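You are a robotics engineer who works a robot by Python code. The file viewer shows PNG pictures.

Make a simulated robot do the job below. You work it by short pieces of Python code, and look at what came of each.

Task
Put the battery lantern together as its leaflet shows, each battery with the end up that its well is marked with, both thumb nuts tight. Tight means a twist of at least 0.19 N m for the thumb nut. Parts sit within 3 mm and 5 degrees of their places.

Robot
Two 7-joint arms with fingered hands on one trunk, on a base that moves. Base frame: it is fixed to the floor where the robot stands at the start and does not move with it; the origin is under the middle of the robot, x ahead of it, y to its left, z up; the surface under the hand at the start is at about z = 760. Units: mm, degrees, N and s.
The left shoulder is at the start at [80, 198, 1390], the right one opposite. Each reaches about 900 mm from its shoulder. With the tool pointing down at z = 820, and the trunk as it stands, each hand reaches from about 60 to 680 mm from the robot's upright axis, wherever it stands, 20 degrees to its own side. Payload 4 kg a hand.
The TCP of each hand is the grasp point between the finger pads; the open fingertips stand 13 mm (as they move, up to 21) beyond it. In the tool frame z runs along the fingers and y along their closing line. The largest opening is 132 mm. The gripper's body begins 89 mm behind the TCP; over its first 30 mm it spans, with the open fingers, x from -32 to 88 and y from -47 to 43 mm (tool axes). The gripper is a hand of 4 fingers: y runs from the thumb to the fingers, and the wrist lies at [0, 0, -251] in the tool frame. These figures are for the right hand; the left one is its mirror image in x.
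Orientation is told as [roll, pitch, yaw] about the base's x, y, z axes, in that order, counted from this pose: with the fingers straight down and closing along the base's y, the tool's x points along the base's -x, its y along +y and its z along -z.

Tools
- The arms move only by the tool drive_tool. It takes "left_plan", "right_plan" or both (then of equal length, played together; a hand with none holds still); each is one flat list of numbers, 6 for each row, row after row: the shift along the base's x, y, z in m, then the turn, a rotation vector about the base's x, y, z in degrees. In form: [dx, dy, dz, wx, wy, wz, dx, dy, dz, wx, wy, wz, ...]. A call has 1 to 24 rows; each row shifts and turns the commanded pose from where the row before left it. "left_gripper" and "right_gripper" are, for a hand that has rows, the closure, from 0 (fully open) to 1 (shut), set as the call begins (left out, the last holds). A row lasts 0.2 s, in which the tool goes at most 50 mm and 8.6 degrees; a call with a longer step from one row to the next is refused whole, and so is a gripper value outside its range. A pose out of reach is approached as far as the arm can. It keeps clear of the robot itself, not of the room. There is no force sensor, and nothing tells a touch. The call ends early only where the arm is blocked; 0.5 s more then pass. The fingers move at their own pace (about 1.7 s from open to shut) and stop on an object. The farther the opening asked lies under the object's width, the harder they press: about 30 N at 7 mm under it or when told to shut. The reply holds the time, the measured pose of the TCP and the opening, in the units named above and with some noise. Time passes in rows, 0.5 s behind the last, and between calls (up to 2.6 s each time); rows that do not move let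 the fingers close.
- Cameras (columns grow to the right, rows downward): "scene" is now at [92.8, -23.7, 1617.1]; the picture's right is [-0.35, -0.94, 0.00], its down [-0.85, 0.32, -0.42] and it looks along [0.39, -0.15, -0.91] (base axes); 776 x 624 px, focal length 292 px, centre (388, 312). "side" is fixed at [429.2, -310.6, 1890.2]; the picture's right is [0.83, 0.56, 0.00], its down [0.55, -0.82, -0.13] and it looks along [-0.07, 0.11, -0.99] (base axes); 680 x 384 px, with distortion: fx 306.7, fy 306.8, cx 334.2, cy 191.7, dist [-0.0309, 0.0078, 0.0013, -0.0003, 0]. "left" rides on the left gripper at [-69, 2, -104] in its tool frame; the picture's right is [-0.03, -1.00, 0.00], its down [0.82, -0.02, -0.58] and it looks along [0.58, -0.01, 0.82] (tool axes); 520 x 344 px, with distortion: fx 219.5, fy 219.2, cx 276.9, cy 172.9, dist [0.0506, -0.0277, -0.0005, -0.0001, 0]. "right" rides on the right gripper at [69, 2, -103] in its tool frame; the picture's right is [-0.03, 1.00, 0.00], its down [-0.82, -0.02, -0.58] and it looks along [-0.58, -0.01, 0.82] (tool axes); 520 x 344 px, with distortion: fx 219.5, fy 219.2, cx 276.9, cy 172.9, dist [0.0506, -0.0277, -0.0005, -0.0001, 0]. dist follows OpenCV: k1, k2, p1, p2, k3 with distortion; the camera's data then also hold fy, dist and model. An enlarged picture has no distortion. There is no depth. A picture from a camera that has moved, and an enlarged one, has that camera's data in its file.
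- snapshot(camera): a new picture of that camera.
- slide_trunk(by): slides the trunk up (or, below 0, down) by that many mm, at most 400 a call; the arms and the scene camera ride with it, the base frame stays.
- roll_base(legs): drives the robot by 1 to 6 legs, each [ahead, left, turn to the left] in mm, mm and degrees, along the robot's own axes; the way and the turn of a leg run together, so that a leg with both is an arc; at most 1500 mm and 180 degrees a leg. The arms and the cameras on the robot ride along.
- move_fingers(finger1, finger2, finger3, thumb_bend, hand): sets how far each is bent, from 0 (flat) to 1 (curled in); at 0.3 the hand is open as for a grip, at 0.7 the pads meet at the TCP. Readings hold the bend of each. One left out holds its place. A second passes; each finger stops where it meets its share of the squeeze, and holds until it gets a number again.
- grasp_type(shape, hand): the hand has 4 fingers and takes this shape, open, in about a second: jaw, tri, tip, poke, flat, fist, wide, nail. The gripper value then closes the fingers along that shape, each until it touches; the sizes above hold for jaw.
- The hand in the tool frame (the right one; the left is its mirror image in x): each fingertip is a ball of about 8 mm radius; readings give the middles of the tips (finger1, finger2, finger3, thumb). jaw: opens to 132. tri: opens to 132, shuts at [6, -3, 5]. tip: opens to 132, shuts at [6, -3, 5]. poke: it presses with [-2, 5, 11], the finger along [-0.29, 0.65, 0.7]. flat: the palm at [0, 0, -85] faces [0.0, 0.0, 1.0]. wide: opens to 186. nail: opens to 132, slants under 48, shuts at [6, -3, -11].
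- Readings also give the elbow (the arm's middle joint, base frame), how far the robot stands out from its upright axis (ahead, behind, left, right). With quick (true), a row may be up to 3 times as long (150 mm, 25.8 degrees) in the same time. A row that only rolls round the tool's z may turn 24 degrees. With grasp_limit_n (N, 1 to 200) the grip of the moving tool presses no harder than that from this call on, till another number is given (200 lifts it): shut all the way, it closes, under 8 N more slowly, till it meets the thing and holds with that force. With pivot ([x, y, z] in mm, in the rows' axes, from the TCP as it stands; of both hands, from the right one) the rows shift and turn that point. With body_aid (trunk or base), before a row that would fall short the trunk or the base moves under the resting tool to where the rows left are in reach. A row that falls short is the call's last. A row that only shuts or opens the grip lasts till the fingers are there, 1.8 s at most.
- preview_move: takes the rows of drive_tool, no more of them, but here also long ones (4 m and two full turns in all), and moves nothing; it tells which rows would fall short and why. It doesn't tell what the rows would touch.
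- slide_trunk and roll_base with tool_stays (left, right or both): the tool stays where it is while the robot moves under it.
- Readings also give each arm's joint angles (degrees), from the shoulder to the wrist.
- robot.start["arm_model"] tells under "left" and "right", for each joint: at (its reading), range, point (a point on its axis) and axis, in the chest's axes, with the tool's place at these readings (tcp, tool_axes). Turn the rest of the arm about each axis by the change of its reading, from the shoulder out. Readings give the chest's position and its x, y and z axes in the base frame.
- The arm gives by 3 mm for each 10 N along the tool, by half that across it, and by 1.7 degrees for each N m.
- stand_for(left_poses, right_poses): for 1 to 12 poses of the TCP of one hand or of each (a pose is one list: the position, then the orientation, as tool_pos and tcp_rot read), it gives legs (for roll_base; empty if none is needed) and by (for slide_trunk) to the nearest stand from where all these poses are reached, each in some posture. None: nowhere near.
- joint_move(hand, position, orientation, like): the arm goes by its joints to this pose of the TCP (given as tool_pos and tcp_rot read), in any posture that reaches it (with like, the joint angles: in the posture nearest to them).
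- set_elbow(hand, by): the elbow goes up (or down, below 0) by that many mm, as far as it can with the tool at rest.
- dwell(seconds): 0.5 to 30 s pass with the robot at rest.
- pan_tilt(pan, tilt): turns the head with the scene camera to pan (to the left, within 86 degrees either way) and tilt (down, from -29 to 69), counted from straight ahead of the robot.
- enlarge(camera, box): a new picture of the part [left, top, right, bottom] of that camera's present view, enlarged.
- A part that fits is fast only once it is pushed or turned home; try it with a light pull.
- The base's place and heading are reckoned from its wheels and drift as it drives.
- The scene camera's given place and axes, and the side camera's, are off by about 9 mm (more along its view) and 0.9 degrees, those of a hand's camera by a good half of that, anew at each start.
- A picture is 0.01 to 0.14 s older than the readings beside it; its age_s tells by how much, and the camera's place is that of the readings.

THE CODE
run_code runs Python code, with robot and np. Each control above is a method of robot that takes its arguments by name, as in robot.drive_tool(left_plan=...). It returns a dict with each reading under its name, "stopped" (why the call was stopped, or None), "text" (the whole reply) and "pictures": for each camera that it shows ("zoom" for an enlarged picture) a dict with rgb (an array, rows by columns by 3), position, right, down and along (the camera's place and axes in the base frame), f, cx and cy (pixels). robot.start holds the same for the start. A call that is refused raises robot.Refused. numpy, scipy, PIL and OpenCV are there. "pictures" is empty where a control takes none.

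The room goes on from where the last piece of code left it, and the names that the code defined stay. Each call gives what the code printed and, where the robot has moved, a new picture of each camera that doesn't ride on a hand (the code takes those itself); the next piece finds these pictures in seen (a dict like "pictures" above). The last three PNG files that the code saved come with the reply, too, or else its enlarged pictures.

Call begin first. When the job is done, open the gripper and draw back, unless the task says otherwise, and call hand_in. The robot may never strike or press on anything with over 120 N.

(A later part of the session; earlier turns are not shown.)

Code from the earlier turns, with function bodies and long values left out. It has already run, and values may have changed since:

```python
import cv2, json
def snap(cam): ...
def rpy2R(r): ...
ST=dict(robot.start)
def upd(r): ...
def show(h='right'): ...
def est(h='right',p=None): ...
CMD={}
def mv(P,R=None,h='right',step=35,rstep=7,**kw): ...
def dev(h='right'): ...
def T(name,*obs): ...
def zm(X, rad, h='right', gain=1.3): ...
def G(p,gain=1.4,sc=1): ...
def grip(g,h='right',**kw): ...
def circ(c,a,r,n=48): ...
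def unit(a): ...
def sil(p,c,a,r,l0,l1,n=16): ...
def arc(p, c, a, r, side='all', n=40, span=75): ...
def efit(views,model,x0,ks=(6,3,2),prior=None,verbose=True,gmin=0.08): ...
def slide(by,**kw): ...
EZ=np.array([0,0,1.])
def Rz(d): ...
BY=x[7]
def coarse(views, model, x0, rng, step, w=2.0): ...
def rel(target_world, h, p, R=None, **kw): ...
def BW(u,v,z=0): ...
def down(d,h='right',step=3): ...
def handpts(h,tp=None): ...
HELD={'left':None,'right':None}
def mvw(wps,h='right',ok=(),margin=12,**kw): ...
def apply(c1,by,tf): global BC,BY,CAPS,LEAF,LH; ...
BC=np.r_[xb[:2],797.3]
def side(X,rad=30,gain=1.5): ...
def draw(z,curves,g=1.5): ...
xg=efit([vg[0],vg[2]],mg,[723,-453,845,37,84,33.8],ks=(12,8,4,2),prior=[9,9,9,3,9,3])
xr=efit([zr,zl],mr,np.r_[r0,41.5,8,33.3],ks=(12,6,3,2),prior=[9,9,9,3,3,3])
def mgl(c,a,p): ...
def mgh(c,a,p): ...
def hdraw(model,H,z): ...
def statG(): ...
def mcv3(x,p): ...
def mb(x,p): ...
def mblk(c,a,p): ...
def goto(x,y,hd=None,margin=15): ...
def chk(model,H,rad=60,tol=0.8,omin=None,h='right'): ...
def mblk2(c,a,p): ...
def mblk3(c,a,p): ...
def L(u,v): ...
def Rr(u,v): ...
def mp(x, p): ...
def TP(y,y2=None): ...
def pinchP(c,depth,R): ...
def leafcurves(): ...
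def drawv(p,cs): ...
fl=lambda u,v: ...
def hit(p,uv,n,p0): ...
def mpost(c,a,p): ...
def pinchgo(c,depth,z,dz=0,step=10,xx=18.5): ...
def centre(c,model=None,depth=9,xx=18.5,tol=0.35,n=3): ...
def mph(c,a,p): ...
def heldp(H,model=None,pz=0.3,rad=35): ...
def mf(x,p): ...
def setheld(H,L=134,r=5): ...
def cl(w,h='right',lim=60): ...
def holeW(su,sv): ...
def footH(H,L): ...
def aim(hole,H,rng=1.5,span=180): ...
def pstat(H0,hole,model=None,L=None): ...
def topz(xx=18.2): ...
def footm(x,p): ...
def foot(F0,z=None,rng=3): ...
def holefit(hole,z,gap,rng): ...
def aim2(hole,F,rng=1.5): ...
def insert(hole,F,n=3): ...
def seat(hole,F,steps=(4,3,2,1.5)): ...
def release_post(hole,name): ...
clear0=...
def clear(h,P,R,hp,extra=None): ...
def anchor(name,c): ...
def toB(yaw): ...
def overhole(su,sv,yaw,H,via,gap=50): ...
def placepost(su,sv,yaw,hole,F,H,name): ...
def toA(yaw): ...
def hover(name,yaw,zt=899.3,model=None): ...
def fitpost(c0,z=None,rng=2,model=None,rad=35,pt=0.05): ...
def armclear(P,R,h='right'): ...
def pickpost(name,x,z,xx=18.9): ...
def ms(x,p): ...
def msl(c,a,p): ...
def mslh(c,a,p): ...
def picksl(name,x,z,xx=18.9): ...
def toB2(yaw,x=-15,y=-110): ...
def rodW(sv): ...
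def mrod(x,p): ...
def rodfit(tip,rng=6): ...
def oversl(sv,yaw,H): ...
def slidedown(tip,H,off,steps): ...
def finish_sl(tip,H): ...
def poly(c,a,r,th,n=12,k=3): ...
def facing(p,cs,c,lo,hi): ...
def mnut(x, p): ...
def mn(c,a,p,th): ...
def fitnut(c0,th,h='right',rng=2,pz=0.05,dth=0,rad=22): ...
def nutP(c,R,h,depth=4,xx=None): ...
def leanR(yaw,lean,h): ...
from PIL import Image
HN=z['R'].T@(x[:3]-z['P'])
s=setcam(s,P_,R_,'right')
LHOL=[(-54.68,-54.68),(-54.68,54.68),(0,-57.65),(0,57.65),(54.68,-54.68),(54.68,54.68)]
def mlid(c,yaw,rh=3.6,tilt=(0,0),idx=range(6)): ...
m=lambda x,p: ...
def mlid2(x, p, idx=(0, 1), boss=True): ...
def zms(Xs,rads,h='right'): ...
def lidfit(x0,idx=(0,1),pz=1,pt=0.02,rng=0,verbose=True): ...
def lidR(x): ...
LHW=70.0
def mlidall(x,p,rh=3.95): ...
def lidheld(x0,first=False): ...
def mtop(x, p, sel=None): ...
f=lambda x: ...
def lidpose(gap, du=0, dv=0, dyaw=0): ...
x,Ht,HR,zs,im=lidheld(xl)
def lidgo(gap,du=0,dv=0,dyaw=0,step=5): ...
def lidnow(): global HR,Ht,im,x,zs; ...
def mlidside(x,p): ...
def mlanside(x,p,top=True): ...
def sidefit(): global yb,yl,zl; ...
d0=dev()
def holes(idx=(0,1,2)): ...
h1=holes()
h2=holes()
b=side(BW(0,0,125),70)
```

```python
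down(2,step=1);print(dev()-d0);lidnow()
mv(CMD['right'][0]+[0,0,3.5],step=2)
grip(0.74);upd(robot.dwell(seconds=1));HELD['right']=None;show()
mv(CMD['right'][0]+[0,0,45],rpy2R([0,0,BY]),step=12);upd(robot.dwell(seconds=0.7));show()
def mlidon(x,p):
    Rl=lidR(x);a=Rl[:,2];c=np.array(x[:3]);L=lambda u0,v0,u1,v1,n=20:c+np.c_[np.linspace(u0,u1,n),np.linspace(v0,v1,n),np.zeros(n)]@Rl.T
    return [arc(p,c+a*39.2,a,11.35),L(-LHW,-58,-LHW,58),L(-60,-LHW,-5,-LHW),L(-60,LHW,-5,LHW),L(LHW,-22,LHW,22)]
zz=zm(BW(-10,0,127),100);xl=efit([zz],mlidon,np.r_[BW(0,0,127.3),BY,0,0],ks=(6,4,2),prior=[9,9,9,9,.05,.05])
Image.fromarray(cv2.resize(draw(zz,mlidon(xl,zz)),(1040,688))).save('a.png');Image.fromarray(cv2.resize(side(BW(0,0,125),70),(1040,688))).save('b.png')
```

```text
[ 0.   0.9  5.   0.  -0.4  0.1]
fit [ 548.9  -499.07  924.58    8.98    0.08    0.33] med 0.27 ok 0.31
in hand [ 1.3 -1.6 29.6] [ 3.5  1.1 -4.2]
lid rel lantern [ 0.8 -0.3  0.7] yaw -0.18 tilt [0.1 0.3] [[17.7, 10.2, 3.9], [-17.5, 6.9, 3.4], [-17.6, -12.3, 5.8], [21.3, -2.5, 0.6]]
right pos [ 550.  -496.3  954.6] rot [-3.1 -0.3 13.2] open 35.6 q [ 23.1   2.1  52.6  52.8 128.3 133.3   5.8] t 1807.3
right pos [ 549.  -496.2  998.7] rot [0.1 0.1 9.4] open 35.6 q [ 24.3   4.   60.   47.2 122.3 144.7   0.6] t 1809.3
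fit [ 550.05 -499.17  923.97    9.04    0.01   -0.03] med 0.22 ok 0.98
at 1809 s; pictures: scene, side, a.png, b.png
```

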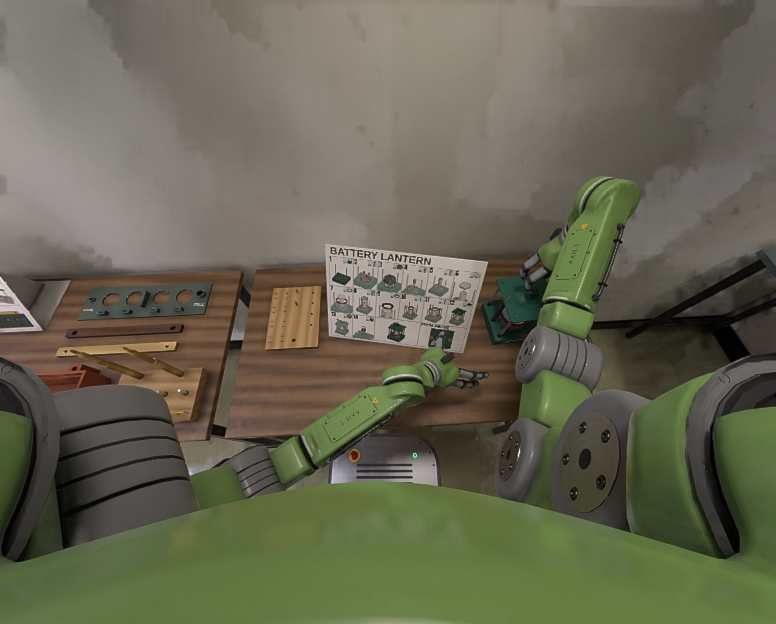

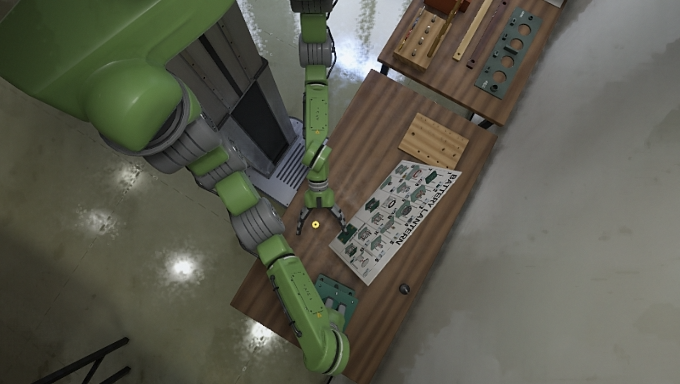

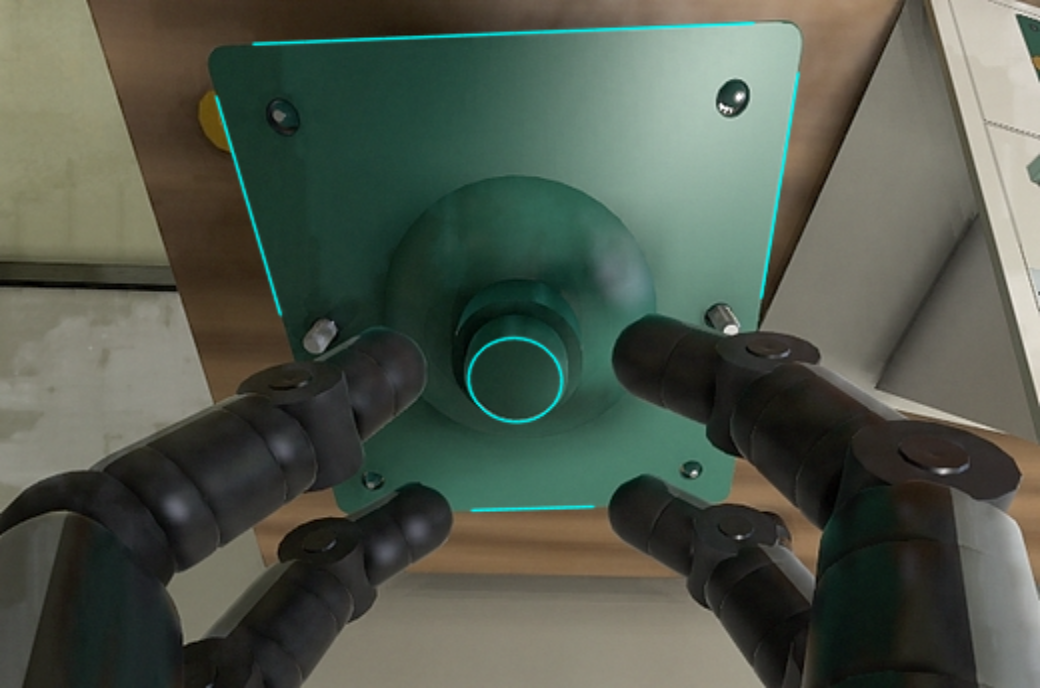

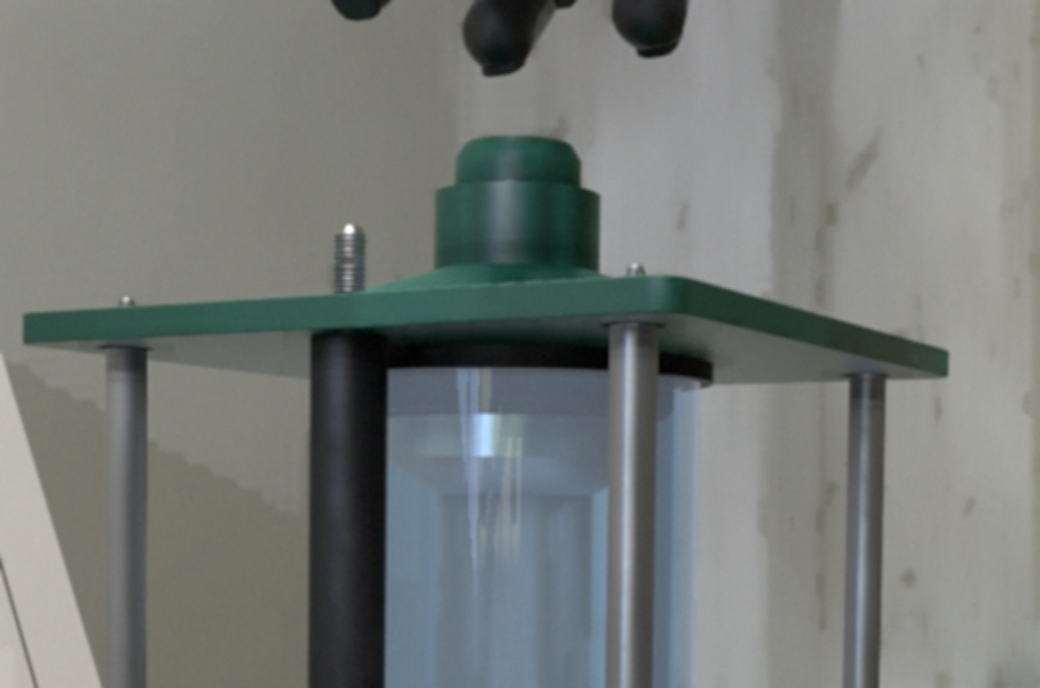

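```python
d=np.r_[(xl[:2]+BC[:2])/2-BC[:2],0];apply(BC+d,9.05,lambda X:X+d);print(BC)
def cyl(X,r,z0,z1):
    dr=np.hypot(X[:,0],X[:,1])-r;dz=np.maximum(X[:,2]-z1,z0-X[:,2]);return np.where((dr>0)&(dz>0),np.hypot(dr,dz),np.maximum(dr,dz))
def box(X,c,hw):
    q=np.abs(X-c)-hw;return np.linalg.norm(np.maximum(q,0),axis=1)+np.minimum(q.max(1),0)
def clear(h,P,R,hp,extra=None):
    d=clear0(h,P,R,hp);X=(P+hp[:,:3]@R.T-BC)@Rz(BY);r=hp[:,3]
    d['lan']=(cyl(X,42,0,121)-r).min()
    d['lid']=(box(X,[0,0,124.8],[70,70,2.5])-r).min()
    d['base']=(box(X,[0,0,-18],[70,70,18])-r).min()
    d['boss']=(np.minimum(cyl(X,17,127,155.6),cyl(X,13,127,166.5))-r).min()
    d['dome']=(np.min([cyl(X,rr,127,127.3+hh) for rr,hh in((37,1),(34,4),(30,7),(25,9.7),(20,11.8))],0)-r).min()
    return d
tclosed=np.array([[18,17.5,5],[-18,5.6,5],[-18,-5.6,5],[18,-17.5,5]]);topen=np.array([[18,24,5],[-18,24,5],[-18,-24,5],[18,-24,5]])
for sv,y0 in((-1,BY-90),(1,BY+90)):
  for hgt in (15,28):
    print('rod',sv,hgt)
    for dy in range(-90,91,15):
        R=rpy2R([0,0,y0+dy]);P=nutP(BW(0,57.65*sv,127.3+hgt),R,'right')
        o=[]
        for tp in(tclosed,topen):
            c=clear('right',P,R,handpts('right',tp));o.append({k:round(c[k]) for k in('boss','dome','leaflet')})
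        print(dy,round(y0+dy),o)
```

```text
[ 549.1 -499.   796.5]
rod -1 15
-90 -171 [{'boss': -1, 'dome': 0, 'leaflet': 140}, {'boss': -6, 'dome': -4, 'leaflet': 138}]
-75 -156 [{'boss': 2, 'dome': 1, 'leaflet': 145}, {'boss': -2, 'dome': -2, 'leaflet': 144}]
-60 -141 [{'boss': 8, 'dome': 3, 'leaflet': 140}, {'boss': 6, 'dome': 0, 'leaflet': 140}]
-45 -126 [{'boss': 16, 'dome': 6, 'leaflet': 130}, {'boss': 16, 'dome': 4, 'leaflet': 130}]
-30 -111 [{'boss': 25, 'dome': 9, 'leaflet': 125}, {'boss': 25, 'dome': 8, 'leaflet': 125}]
-15 -96 [{'boss': 30, 'dome': 13, 'leaflet': 123}, {'boss': 31, 'dome': 13, 'leaflet': 123}]
0 -81 [{'boss': 35, 'dome': 17, 'leaflet': 126}, {'boss': 37, 'dome': 19, 'leaflet': 126}]
15 -66 [{'boss': 30, 'dome': 13, 'leaflet': 132}, {'boss': 31, 'dome': 13, 'leaflet': 132}]
30 -51 [{'boss': 25, 'dome': 9, 'leaflet': 142}, {'boss': 25, 'dome': 8, 'leaflet': 142}]
45 -36 [{'boss': 16, 'dome': 6, 'leaflet': 144}, {'boss': 16, 'dome': 4, 'leaflet': 143}]
60 -21 [{'boss': 8, 'dome': 3, 'leaflet': 140}, {'boss': 6, 'dome': 0, 'leaflet': 138}]
75 -6 [{'boss': 2, 'dome': 1, 'leaflet': 138}, {'boss': -2, 'dome': -2, 'leaflet': 136}]
90 9 [{'boss': -1, 'dome': 0, 'leaflet': 131}, {'boss': -6, 'dome': -4, 'leaflet': 128}]
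rod -1 28
-90 -171 [{'boss': 3, 'dome': 11, 'leaflet': 140}, {'boss': -1, 'dome': 8, 'leaflet': 139}]
-75 -156 [{'boss': 6, 'dome': 11, 'leaflet': 145}, {'boss': 3, 'dome': 9, 'leaflet': 144}]
-60 -141 [{'boss': 12, 'dome': 13, 'leaflet': 140}, {'boss': 10, 'dome': 10, 'leaflet': 140}]
-45 -126 [{'boss': 19, 'dome': 15, 'leaflet': 130}, {'boss': 17, 'dome': 13, 'leaflet': 130}]
-30 -111 [{'boss': 25, 'dome': 18, 'leaflet': 125}, {'boss': 25, 'dome': 17, 'leaflet': 125}]
-15 -96 [{'boss': 30, 'dome': 21, 'leaflet': 123}, {'boss': 31, 'dome': 22, 'leaflet': 123}]
0 -81 [{'boss': 35, 'dome': 24, 'leaflet': 126}, {'boss': 37, 'dome': 26, 'leaflet': 126}]
15 -66 [{'boss': 30, 'dome': 21, 'leaflet': 132}, {'boss': 31, 'dome': 22, 'leaflet': 132}]
30 -51 [{'boss': 25, 'dome': 18, 'leaflet': 142}, {'boss': 25, 'dome': 17, 'leaflet': 142}]
45 -36 [{'boss': 19, 'dome': 15, 'leaflet': 144}, {'boss': 17, 'dome': 13, 'leaflet': 143}]
60 -21 [{'boss': 12, 'dome': 13, 'leaflet': 140}, {'boss': 10, 'dome': 10, 'leaflet': 138}]
75 -6 [{'boss': 6, 'dome': 11, 'leaflet': 138}, {'boss': 3, 'dome': 9, 'leaflet': 136}]
90 9 [{'boss': 3, 'dome': 11, 'leaflet': 131}, {'boss': -1, 'dome': 8, 'leaflet': 128}]
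rod 1 15
-90 9 [{'boss': -1, 'dome': 0, 'leaflet': 20}, {'boss': -6, 'dome': -4, 'leaflet': 17}]
-75 24 [{'boss': 2, 'dome': 1, 'leaflet': 16}, {'boss': -2, 'dome': -2, 'leaflet': 14}]
-60 39 [{'boss': 8, 'dome': 3, 'leaflet': 16}, {'boss': 6, 'dome': 0, 'leaflet': 14}]
-45 54 [{'boss': 16, 'dome': 6, 'leaflet': 20}, {'boss': 16, 'dome': 4, 'leaflet': 20}]
-30 69 [{'boss': 25, 'dome': 9, 'leaflet': 17}, {'boss': 25, 'dome': 8, 'leaflet': 17}]
-15 84 [{'boss': 30, 'dome': 13, 'leaflet': 30}, {'boss': 31, 'dome': 13, 'leaflet': 30}]
0 99 [{'boss': 35, 'dome': 17, 'leaflet': 23}, {'boss': 37, 'dome': 19, 'leaflet': 23}]
15 114 [{'boss': 30, 'dome': 13, 'leaflet': 18}, {'boss': 31, 'dome': 13, 'leaflet': 17}]
30 129 [{'boss': 25, 'dome': 9, 'leaflet': 15}, {'boss': 25, 'dome': 8, 'leaflet': 14}]
45 144 [{'boss': 16, 'dome': 6, 'leaflet': 16}, {'boss': 16, 'dome': 4, 'leaflet': 14}]
60 159 [{'boss': 8, 'dome': 3, 'leaflet': 22}, {'boss': 6, 'dome': 0, 'leaflet': 21}]
75 174 [{'boss': 2, 'dome': 1, 'leaflet': 27}, {'boss': -2, 'dome': -2, 'leaflet': 26}]
90 189 [{'boss': -1, 'dome': 0, 'leaflet': 29}, {'boss': -6, 'dome': -4, 'leaflet': 28}]
rod 1 28
-90 9 [{'boss': 3, 'dome': 11, 'leaflet': 20}, {'boss': -1, 'dome': 8, 'leaflet': 17}]
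-75 24 [{'boss': 6, 'dome': 11, 'leaflet': 16}, {'boss': 3, 'dome': 9, 'leaflet': 14}]
-60 39 [{'boss': 12, 'dome': 13, 'leaflet': 16}, {'boss': 10, 'dome': 10, 'leaflet': 15}]
-45 54 [{'boss': 19, 'dome': 15, 'leaflet': 20}, {'boss': 17, 'dome': 13, 'leaflet': 20}]
-30 69 [{'boss': 25, 'dome': 18, 'leaflet': 23}, {'boss': 25, 'dome': 17, 'leaflet': 23}]
-15 84 [{'boss': 30, 'dome': 21, 'leaflet': 30}, {'boss': 31, 'dome': 22, 'leaflet': 30}]
0 99 [{'boss': 35, 'dome': 24, 'leaflet': 23}, {'boss': 37, 'dome': 26, 'leaflet': 23}]
15 114 [{'boss': 30, 'dome': 21, 'leaflet': 19}, {'boss': 31, 'dome': 22, 'leaflet': 17}]
30 129 [{'boss': 25, 'dome': 18, 'leaflet': 16}, {'boss': 25, 'dome': 17, 'leaflet': 14}]
45 144 [{'boss': 19, 'dome': 15, 'leaflet': 17}, {'boss': 17, 'dome': 13, 'leaflet': 15}]
60 159 [{'boss': 12, 'dome': 13, 'leaflet': 27}, {'boss': 10, 'dome': 10, 'leaflet': 24}]
75 174 [{'boss': 6, 'dome': 11, 'leaflet': 28}, {'boss': 3, 'dome': 9, 'leaflet': 26}]
90 189 [{'boss': 3, 'dome': 11, 'leaflet': 30}, {'boss': -1, 'dome': 8, 'leaflet': 28}]
at 1809 s; pictures: none, as the robot has not moved
```

```python
Rn=rpy2R([0,0,BY]);N1=np.array([523,-643,776.])
w=[((545,-650,1000),Rn),(nutP(N1,Rn,'right')+[0,-8,60],Rn)];cl(w);mvw(w,step=25);grip(0.72);upd(robot.dwell(seconds=0.7));show()
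x,z,im=fitnut(N1,9,'right',rng=6,dth=14);print(x)
s=snap('right');Image.fromarray(np.hstack([im,G(s,1.3)])).save('a.png')
```

```text
every row is in reach {'lp_nr': 33, 'slv-1': 26, 'rod+1': 59, 'rod-1': 30, 'lan': 48, 'lid': 20, 'base': 53, 'boss': 21, 'dome': 48}
right pos [ 540.5 -646.7  838.6] rot [0.3 0.  9. ] open 37.4 q [ 39.8  34.5  15.1  33.5 149.4 100.   12.4] t 1813.9
[ 527.7 -639.4  776.    15. ]
Traceback (most recent call last):
  File "code272", line 4, in <module>
    s=snap('right');Image.fromarray(np.hstack([im,G(s,1.3)])).save('a.png')
                                    ~~~~~~~~~^^^^^^^^^^^^^^^
ValueError: all the input array dimensions except for the concatenation axis must match exactly, but along dimension 0, the array at index 0 has size 347 and the array at index 1 has size 344
at 1814 s; pictures: scene, side, 4469_zoom.png
```

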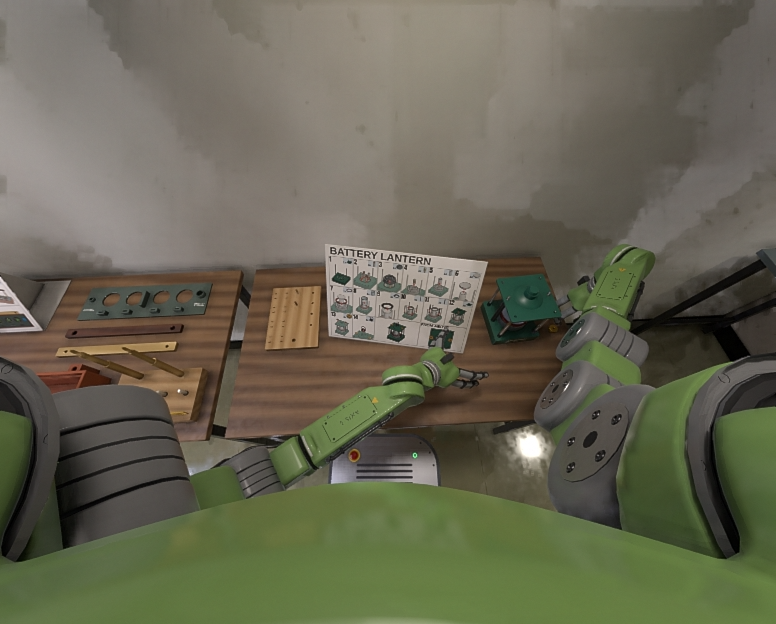

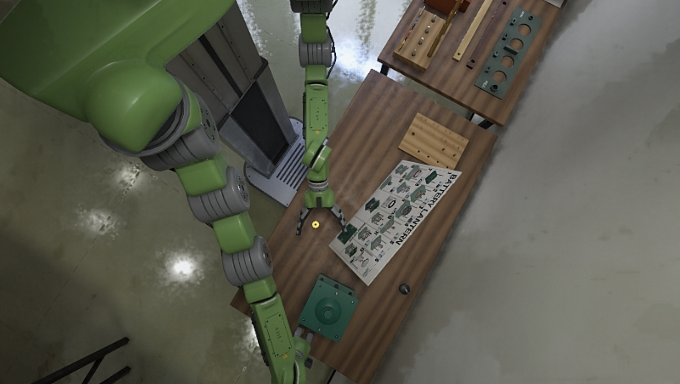

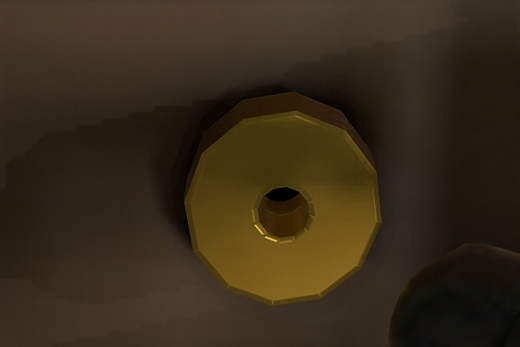

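```python
x,z,im=fitnut(x[:3],x[3],'right',rng=1,dth=14);print(x)
Image.fromarray(im).save('a.png')
for yw in (x[3],x[3]-30):
    R=rpy2R([0,0,yw]);w=[(nutP(x[:3],R,'right')+[0,0,40],R),(nutP(x[:3],R,'right'),R)];cl(w)
```

```text
[ 527.7 -639.4  776.    15.7]
every row is in reach {'table': 1, 'lp_fr': 58, 'lp_nr': 22, 'slv-1': 12, 'rod-1': 16, 'lan': 33, 'lid': 14, 'base': 11, 'dome': 47}
right hand would fall short: row 2 (row 2: the arm is stretched; short by 5.0 mm and 0.0 degrees; the last pose is in reach with the trunk moved by -150.0 mm; with body_aid the robot looks for a place from which the rows are in reach) {'table': 1, 'lp_fr': 55, 'lp_nr': 32, 'slv-1': 25, 'rod-1': 29, 'lan': 43, 'lid': 20, 'base': 19, 'dome': 58}
at 1814 s; pictures: scene, side, a.png
```

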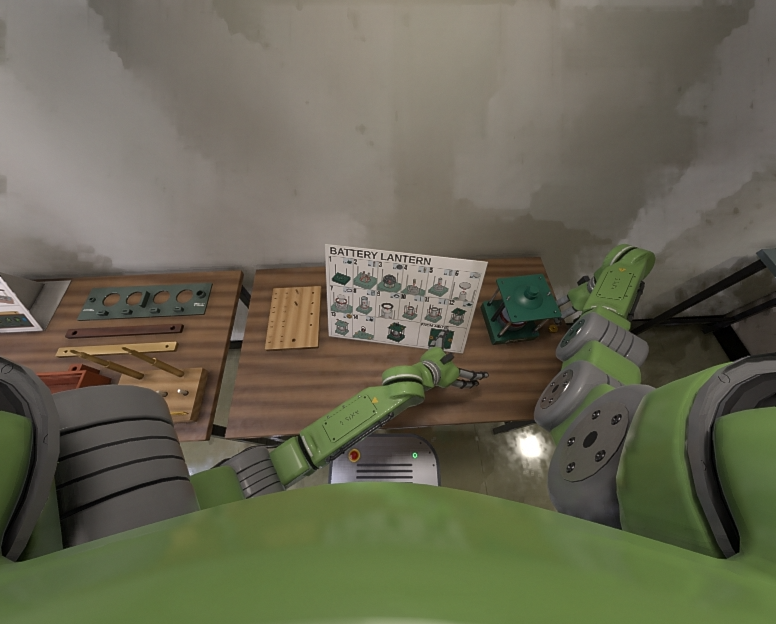

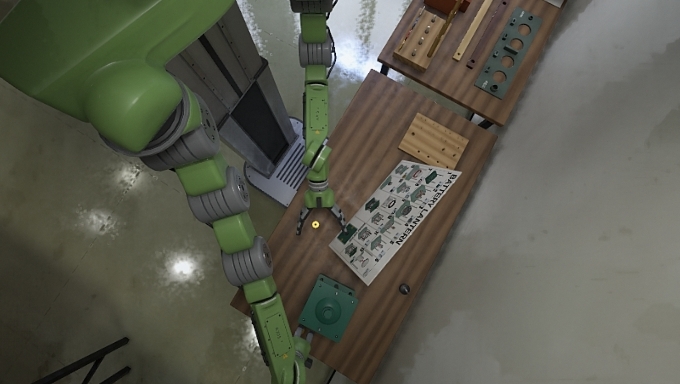

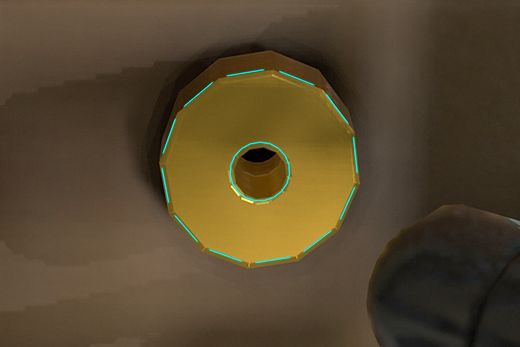

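```python
slide(-50,tool_stays='both');show();show('left');print(dev(),dev('left'))
N1=x.copy();Rn=rpy2R([0,0,N1[3]-30])
w=[(nutP(N1[:3],Rn,'right')+[0,0,40],Rn),(nutP(N1[:3],Rn,'right')+[0,0,14],Rn)];cl(w);mvw(w,step=15,ok=('table',));upd(robot.dwell(seconds=0.7));show()
x,z,im=fitnut(N1[:3],N1[3],'right',rng=2,pz=1.5);print(x,z['R'].T@(x[:3]-z['P']));Image.fromarray(im).save('a.png')
```

```text
chest [23.9, -120.4, 1337.8] None
right pos [ 540.1 -647.1  838.3] rot [0.3 0.  9. ] open 37.4 q [ 39.7  29.9  22.6  38.8 143.9 111.4   6.9] t 1815.9
left pos [ 385.2 -306.2  879.4] rot [ -0.1  52.1 127.7] open 131.8 q [-56.1 -27.2  33.2  92.4  12.1 -54.  -73. ] t 1815.9
[-2.   0.5  0.6  0.3  0.1 -0.1] [ 0.4 -1.7 -0.8 -0.1 -0.1 -0.2]
every row is in reach {'table': 15, 'lp_fr': 55, 'lp_nr': 32, 'slv-1': 25, 'rod-1': 29, 'lan': 43, 'lid': 20, 'base': 22, 'dome': 58}
right pos [ 545.3 -644.4  792.1] rot [  0.    0.  -14.6] open 37.4 q [ 39.1  34.9  12.6  37.4 148.1 102.3  35.6] t 1818.4
[ 529.1 -640.2  776.3   15.4] [16.4 -0.3 15.9]
at 1818 s; pictures: scene, side, a.png
```

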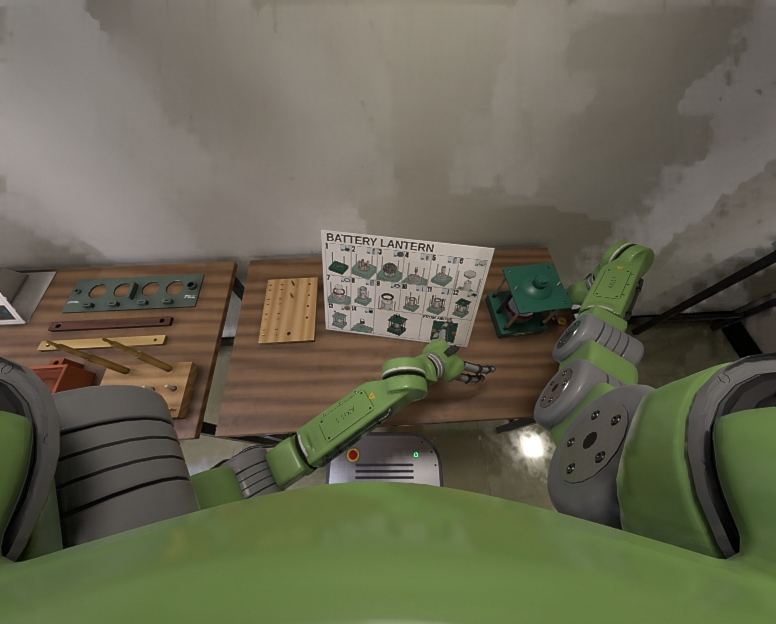

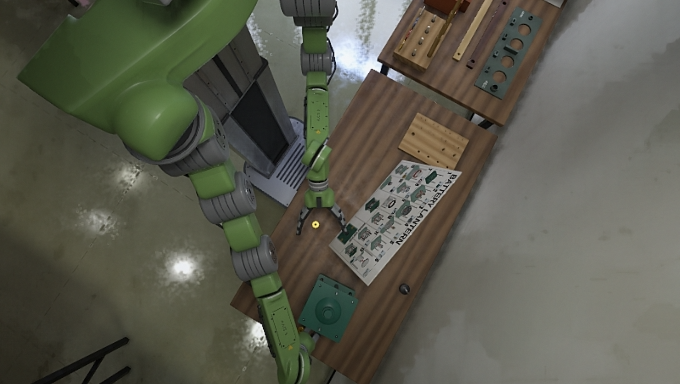

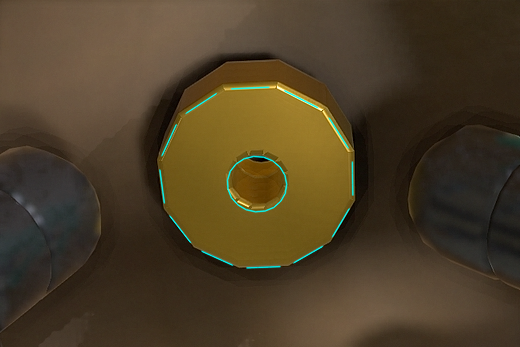

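```python
N1=x.copy()
rel(nutP(N1[:3],z['R'],'right',xx=18.3),'right',z,step=5);upd(robot.dwell(seconds=0.7));show();print(dev())
x,z,im=fitnut(N1[:3],N1[3],'right',rng=1,pz=1.5);print(x,z['R'].T@(x[:3]-z['P']));Image.fromarray(im).save('a.png')
```

```text
right pos [ 546.5 -643.5  777.4] rot [  0.    0.  -14.6] open 37.4 q [ 39.   38.1   8.8  34.5 150.3  97.5  37.8] t 1820.0
[-1.1  0.8  1.2  0.   0.  -0.2]
[ 529.  -639.5  775.6   14.8] [18.2 -0.   1.7]
at 1820 s; pictures: scene, side, a.png
```

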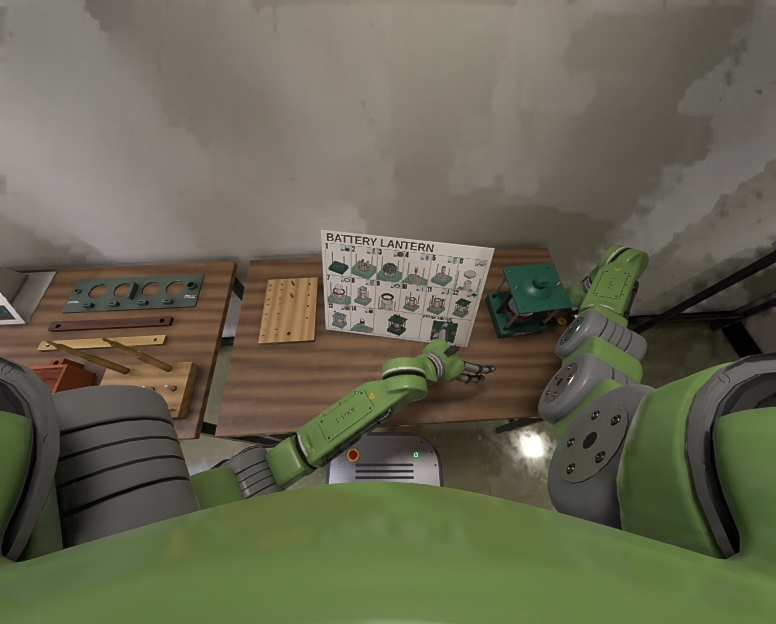

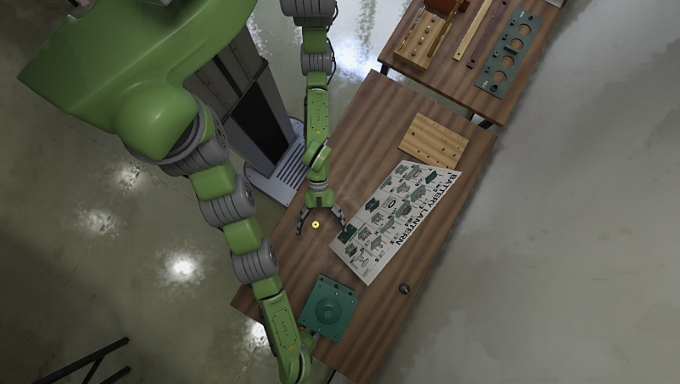

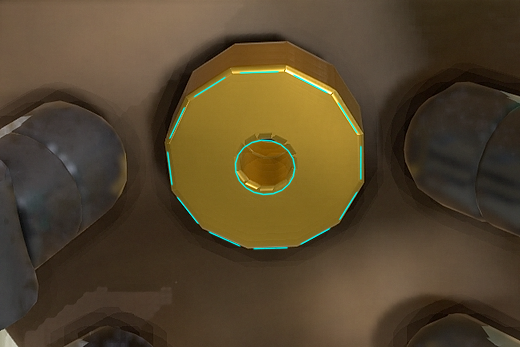

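```python
down(0.8,step=1)
grip(1.0,grasp_limit_n=7);upd(robot.dwell(seconds=1));show()
grip(1.0,grasp_limit_n=13);upd(robot.dwell(seconds=0.5));print(ST['right_fingertips'])
x,z,im0=fitnut(x[:3],x[3],'right',rng=1,pz=1.5);print(x,z['R'].T@(x[:3]-z['P']))
mv(CMD['right'][0]+[0,-2,25],step=7);upd(robot.dwell(seconds=0.7));print(ST['right_fingertips'])
x,z,im=fitnut(x[:3]+[0,-2,25],x[3],'right',rng=1,pz=1.5);print(x,z['R'].T@(x[:3]-z['P']));Image.fromarray(np.hstack([im0[:344],im[:344]])).save('a.png')
```

```text
right pos [ 545.5 -644.5  776.8] rot [  0.    0.  -14.6] open 14.0 q [ 39.1  37.9   8.8  34.6 150.3  97.5  37.7] t 1823.9
[[17.7, 17.7, 4.3], [-18.6, 5.7, 5.4], [-18.7, -3.8, 4.6], [17.8, -17.2, 3.8]]
[ 529.2 -639.9  775.5   16.1] [16.8  0.5  1.1]
[[17.7, 17.7, 4.3], [-18.6, 5.7, 5.4], [-18.7, -3.8, 4.6], [17.8, -17.2, 3.8]]
[ 530.2 -642.6  800.7   16.4] [17.   0.6  0.9]
at 1827 s; pictures: scene, side, a.png
```

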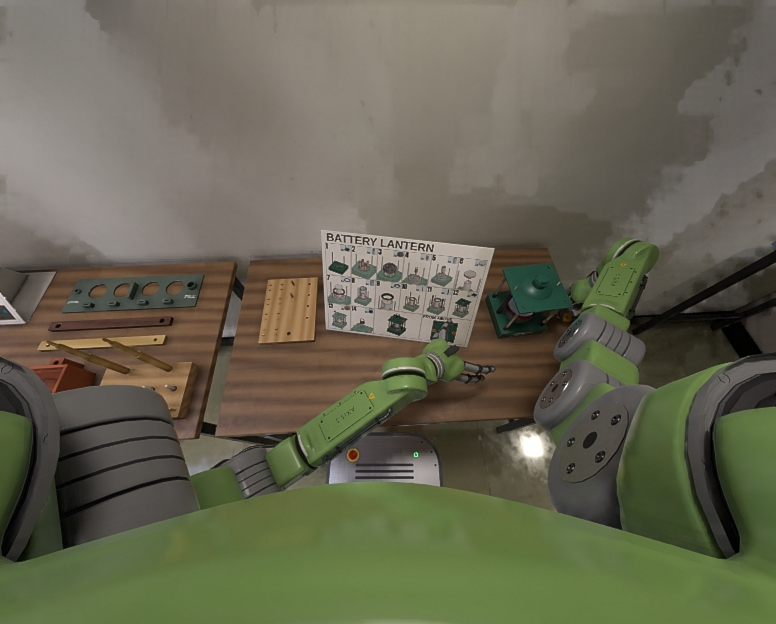

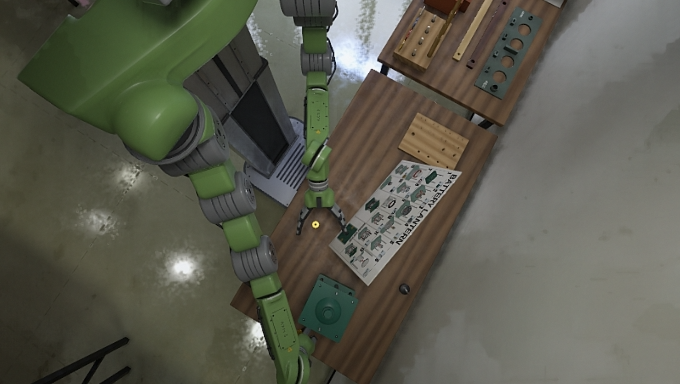

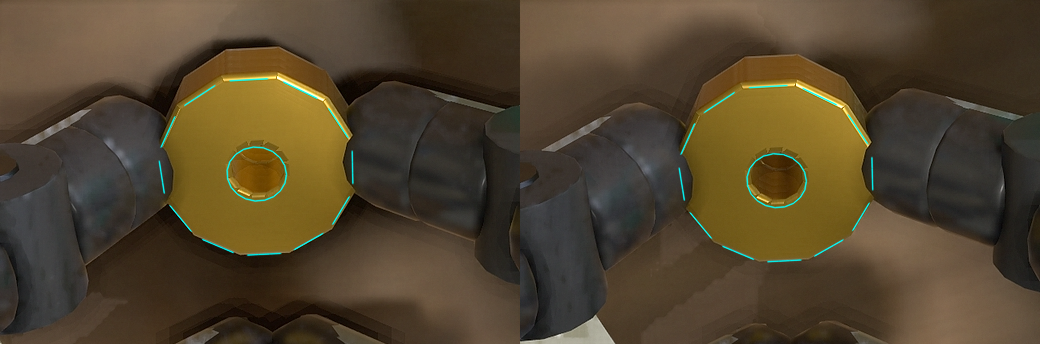

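```python
def polysel(c,a,r,th,p,sel,k=5):
    o=poly(c,a,r,th,k=k);v=p['position']-np.array(c);a=unit(a);v=unit(v-a*(v@a));out=[]
    for s_ in o:
        n=unit(s_.mean(0)-c);d=n@v
        if sel(d):out.append(s_)
    return out
def mnut(c,a,th,p,g=None):
    g=NG if g is None else g;a=unit(a);c=np.array(c)
    return polysel(c-a*g[1],a,g[0],th,p,lambda d:d<-0.35)+polysel(c-a*g[1],a,g[0],th,p,lambda d:d>0.35)+polysel(c-a*g[2],a,g[0],th,p,lambda d:d>0.35)+poly(c,a,g[3],th,k=2)
g0=np.array([12.9,0.6,7.6,3.95])
xg=efit([z],lambda x,p:mnut(x[:3],EZ,x[3],p,x[4:]),np.r_[x[:3]-0.4*unit(z['R']@[-1,0,0]),x[3],g0],ks=(3,2,1.5),prior=[9,9,0.02,9,1,.02,1,1]);NG=xg[4:]
Image.fromarray(cv2.resize(draw(z,mnut(xg[:3],EZ,xg[3],z),1.3),(1040,688))).save('a.png');print(z['R'].T@(xg[:3]-z['P']))
HN=z['R'].T@(xg[:3]-z['P']);HELD['right']=np.array([np.r_[HN+[0,0,4],12],np.r_[HN+[0,0,9],6]])
w=[((548,-660,880),None)];cl(w);mvw(w,step=20,ok=('table',))
slide(60,tool_stays='both')
Rs=rpy2R([0,0,BY-45]);T=BW(0,-57.65,140.7)
w=[((555,-660,985),None),(T+[0,-15,45]-Rs@HN,Rs)];cl(w);mvw(w,step=20);upd(robot.dwell(seconds=0.7));show();print(ST['right_fingertips'])
xr,zr,im=rodfit(T,3);print(xr,T);Image.fromarray(im).save('b.png')
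```

```text
Traceback (most recent call last):
  File "code277", line 11, in <module>
    xg=efit([z],lambda x,p:mnut(x[:3],EZ,x[3],p,x[4:]),np.r_[x[:3]-0.4*unit(z['R']@[-1,0,0]),x[3],g0],ks=(3,2,1.5),prior=[9,9,0.02,9,1,.02,1,1]);NG=xg[4:]
  File "code33", line 35, in efit
    s_=least_squares(f,x,loss='soft_l1',f_scale=0.5,diff_step=None,x_scale=1.0);x=s_.x
  File "code33", line 32, in f
    o=[((np.vstack([np.atleast_2d(proj(p,c)) for c in model(x,p)])-t)*nn).sum(1)*w for p,(t,nn,w) in zip(views,tg)]
         ~~~~~~~~~~~~~~~~~~~~~~~~~~~~~~~~~~~~~~~~~~~~~~~~~~~~~~~~~^~
ValueError: operands could not be broadcast together with shapes (84,2) (99,2)
at 1827 s; pictures: none, as the robot has not moved
```

```python
def mnut(c,a,th,p,g=None):
    # th: normal of the flat that faces the camera
    g=NG if g is None else g;a=unit(a);c=np.array(c)
    t=poly(c-a*g[1],a,g[0],th,k=5);b=poly(c-a*g[2],a,g[0],th,k=5)
    return [t[i] for i in(-2,-1,0,1,2,4,5,6,7,8)]+[b[i] for i in(-2,-1,0,1,2)]+poly(c,a,g[3],th,k=2)
def camth(th,R):
    c=np.degrees(np.arctan2(R[1,0],R[0,0]));return c+((th-c+15)%30-15)
xg=efit([z],lambda x,p:mnut(x[:3],EZ,x[3],p,x[4:]),np.r_[x[:3]+0.4*z['R'][:,0],camth(x[3],z['R']),g0],ks=(3,2,1.5),prior=[9,9,0.02,9,1,.02,1,1]);NG=xg[4:]
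Image.fromarray(cv2.resize(draw(z,mnut(xg[:3],EZ,xg[3],z),1.3),(1040,688))).save('a.png');print(z['R'].T@(xg[:3]-z['P']))
HN=z['R'].T@(xg[:3]-z['P']);HELD['right']=np.array([np.r_[HN+[0,0,4],12],np.r_[HN+[0,0,9],6]])
w=[((548,-660,880),None)];cl(w);mvw(w,step=20,ok=('table',))
slide(60,tool_stays='both')
Rs=rpy2R([0,0,BY-45]);T=BW(0,-57.65,140.7)
w=[((555,-660,985),None),(T+[0,-15,45]-Rs@HN,Rs)];cl(w);mvw(w,step=20);upd(robot.dwell(seconds=0.7));show();print(ST['right_fingertips'])
s=zm(T,60);Image.fromarray(draw(s,[circ(T,EZ,2.8)])).save('b.png')
```

```text
fit [ 529.87 -642.46  800.74  166.41   13.03    0.61    9.25    3.69] med 0.28 ok 0.82
[17.3  0.6  0.9]
every row is in reach {'table': 30, 'lp_nr': 43, 'slv-1': 29, 'rod-1': 34, 'lan': 49, 'lid': 24, 'base': 38}
chest [23.3, -119.6, 1388.8] None
every row is in reach {'lp_fr': 56, 'lp_nr': 52, 'slv-1': 44, 'rod-1': 31, 'lan': 55, 'lid': 32, 'boss': 41, 'dome': 48}
right pos [ 571.6 -580.3  982.6] rot [  0.    0.  -35.8] open 13.6 q [ 31.9  22.8  38.5  45.2 129.6 135.   45.4] t 1833.9
[[17.7, 17.7, 4.3], [-18.6, 5.7, 5.4], [-18.7, -3.8, 4.6], [17.8, -17.2, 3.8]]
at 1834 s; pictures: scene, side, a.png, b.png
```

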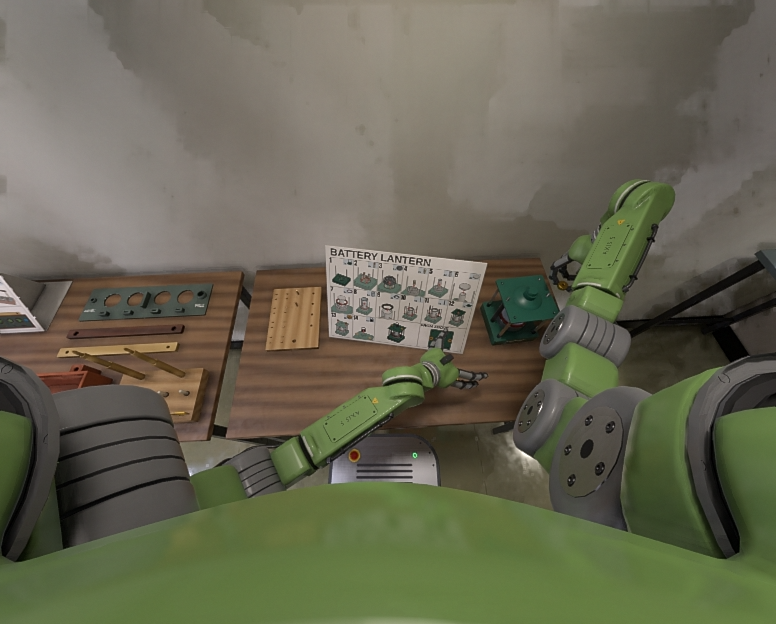

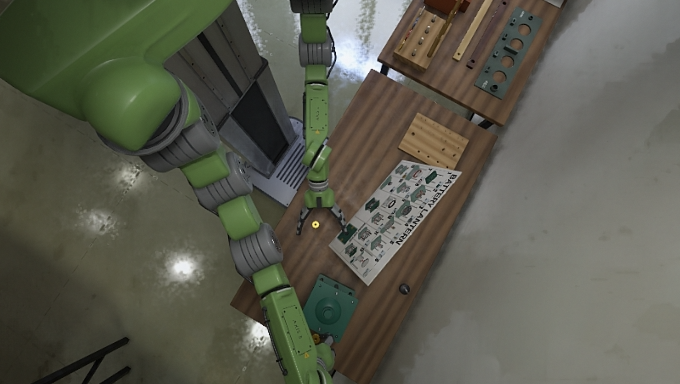

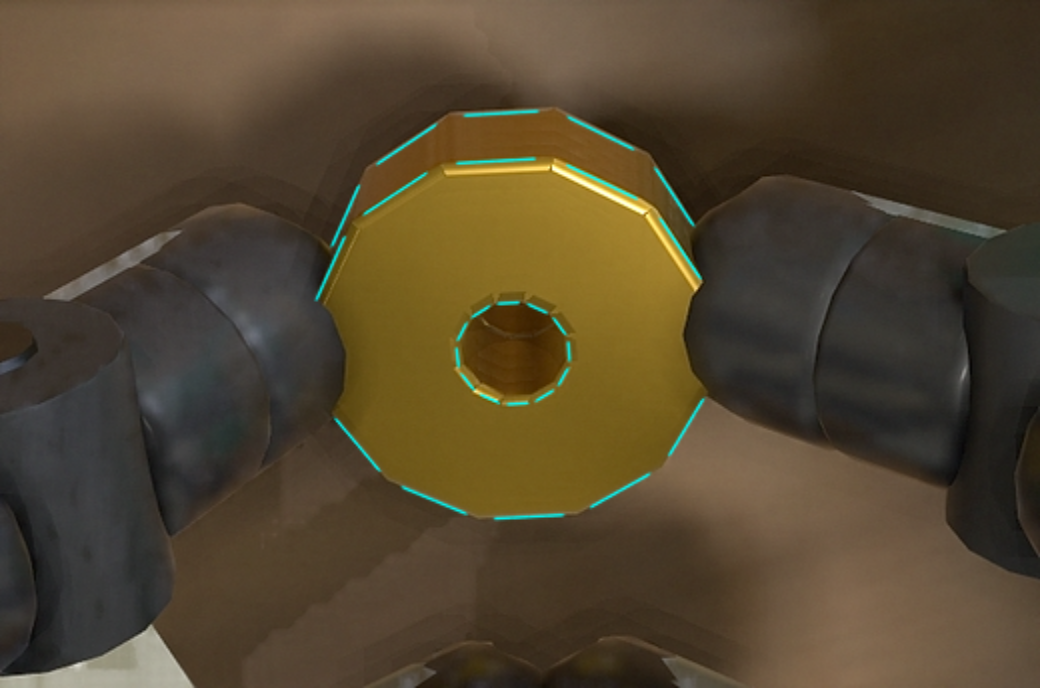

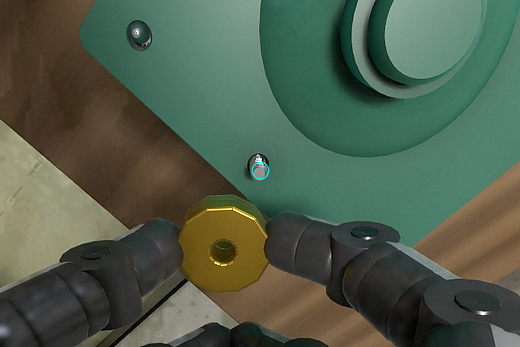

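```python
w=[((395,-325,930),None)];cl(w,'left');mvw(w,'left',step=20)
w=[(T+[0,0,28]-Rs@HN-Rs[:,0]*10,Rs)];cl(w);mvw(w,step=10,margin=5);upd(robot.dwell(seconds=0.7))
def mrod(x,p): return sil(p,x,EZ,2.81,-11,-2.5,8)+[arc(p,x-[0,0,1.2],EZ,2.8,'far',span=80,n=24),circ(x,EZ,1.9,20)]
def rodtip(T0,rng=3):
    z=zm(T0,20);x=coarse([z],mrod,T0,{0:rng,1:rng},0.4,w=1.5);x=efit([z],mrod,x,ks=(3,2),prior=[9,9,0.05],verbose=False);return x,z,draw(z,mrod(x,z),1.5)
xr,zr,im=rodtip(T);print(xr,T,zr['R'].T@(xr-zr['P']))
Image.fromarray(np.hstack([im[:344],side(T+[0,0,8],35)[:344]])).save('a.png')
```

```text
every row is in reach {'leaflet': 47}
every row is in reach {'lp_fr': 37, 'lp_nr': 54, 'slv-1': 28, 'rod-1': 14, 'lan': 37, 'lid': 25, 'boss': 31, 'dome': 31}
[ 558.9 -556.   937.2] [ 558.1 -556.   937.2] [27.   0.6 28.6]
at 1837 s; pictures: scene, side, a.png
```

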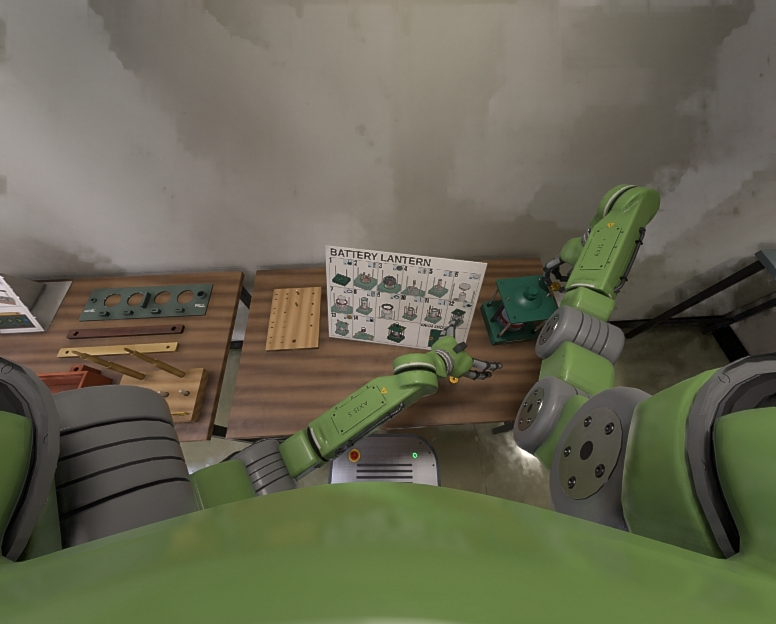

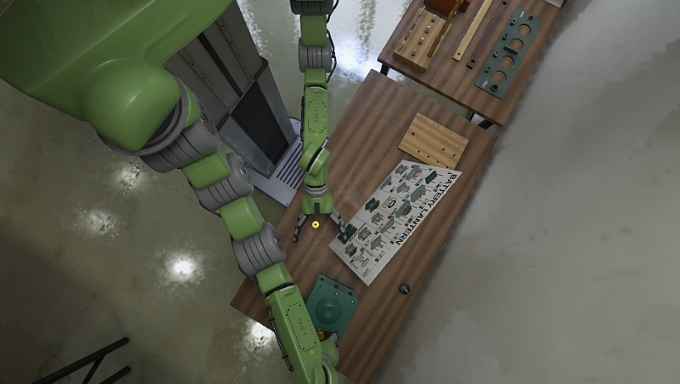

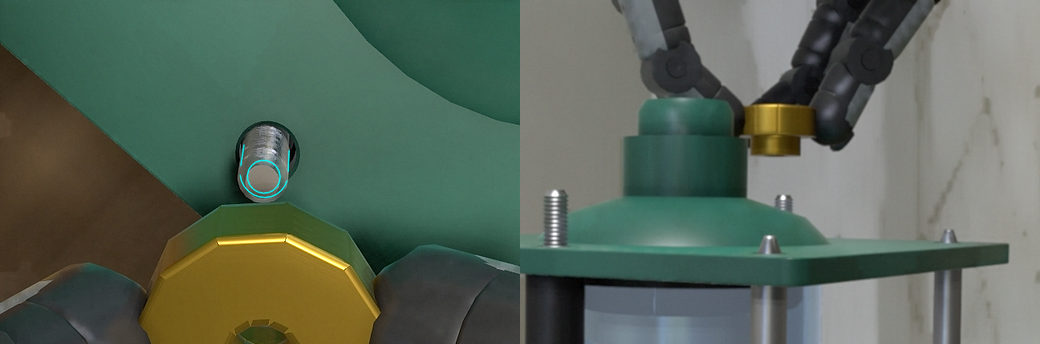

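```python
def nutfit(c0,th=None,pt=0.02,pz=1.0,rng=0,dth=0,rad=20):
    z=zm(c0,rad);R=z['R']
    th=camth(np.degrees(np.arctan2(R[1,0],R[0,0])) if th is None else th,R)
    m=lambda x,p:mnut(x[:3],[np.radians(x[4]),np.radians(x[5]),1],x[3],p);x=np.r_[c0,th,0,0]
    if rng:x=coarse([z],m,x,{0:rng,1:rng},0.5)
    if dth:x=coarse([z],m,x,{3:dth},2)
    x=efit([z],m,x,ks=(5,3,2),prior=[9,9,pz,9,pt,pt],verbose=False)
    return x,z,draw(z,m(x,z),1.3)[:344]
xn,zn,im=nutfit(zr['P']+zr['R']@HN,pt=3);HN=zn['R'].T@(xn[:3]-zn['P']);print(xn,HN)
tr=zr['R'].T@(xr-zr['P'])
dl=zr['R']@(tr-HN);print(dl)
mv(CMD['right'][0]+[dl[0],dl[1],-9],step=4);upd(robot.dwell(seconds=0.7));d0=dev();print(d0,est()[0]+est()[1]@HN)
zs_=zm(T+[0,0,6],22,'left');print(zs_['f']/((T-zs_['position'])@zs_['along']))
Image.fromarray(cv2.resize(G(zs_,1.5)[::-1,::-1],(1040,688))).save('a.png')
```

```text
[ 566.6 -561.6  965.4  145.4    1.3   -1.3] [17.5  0.6  0.4]
[ -7.7   5.6 -28.2]
[-0.7  0.7  0.4  0.  -0.   0.2] [ 557.7 -555.5  957.1]
3.23504866880291
at 1838 s; pictures: scene, side, a.png
```

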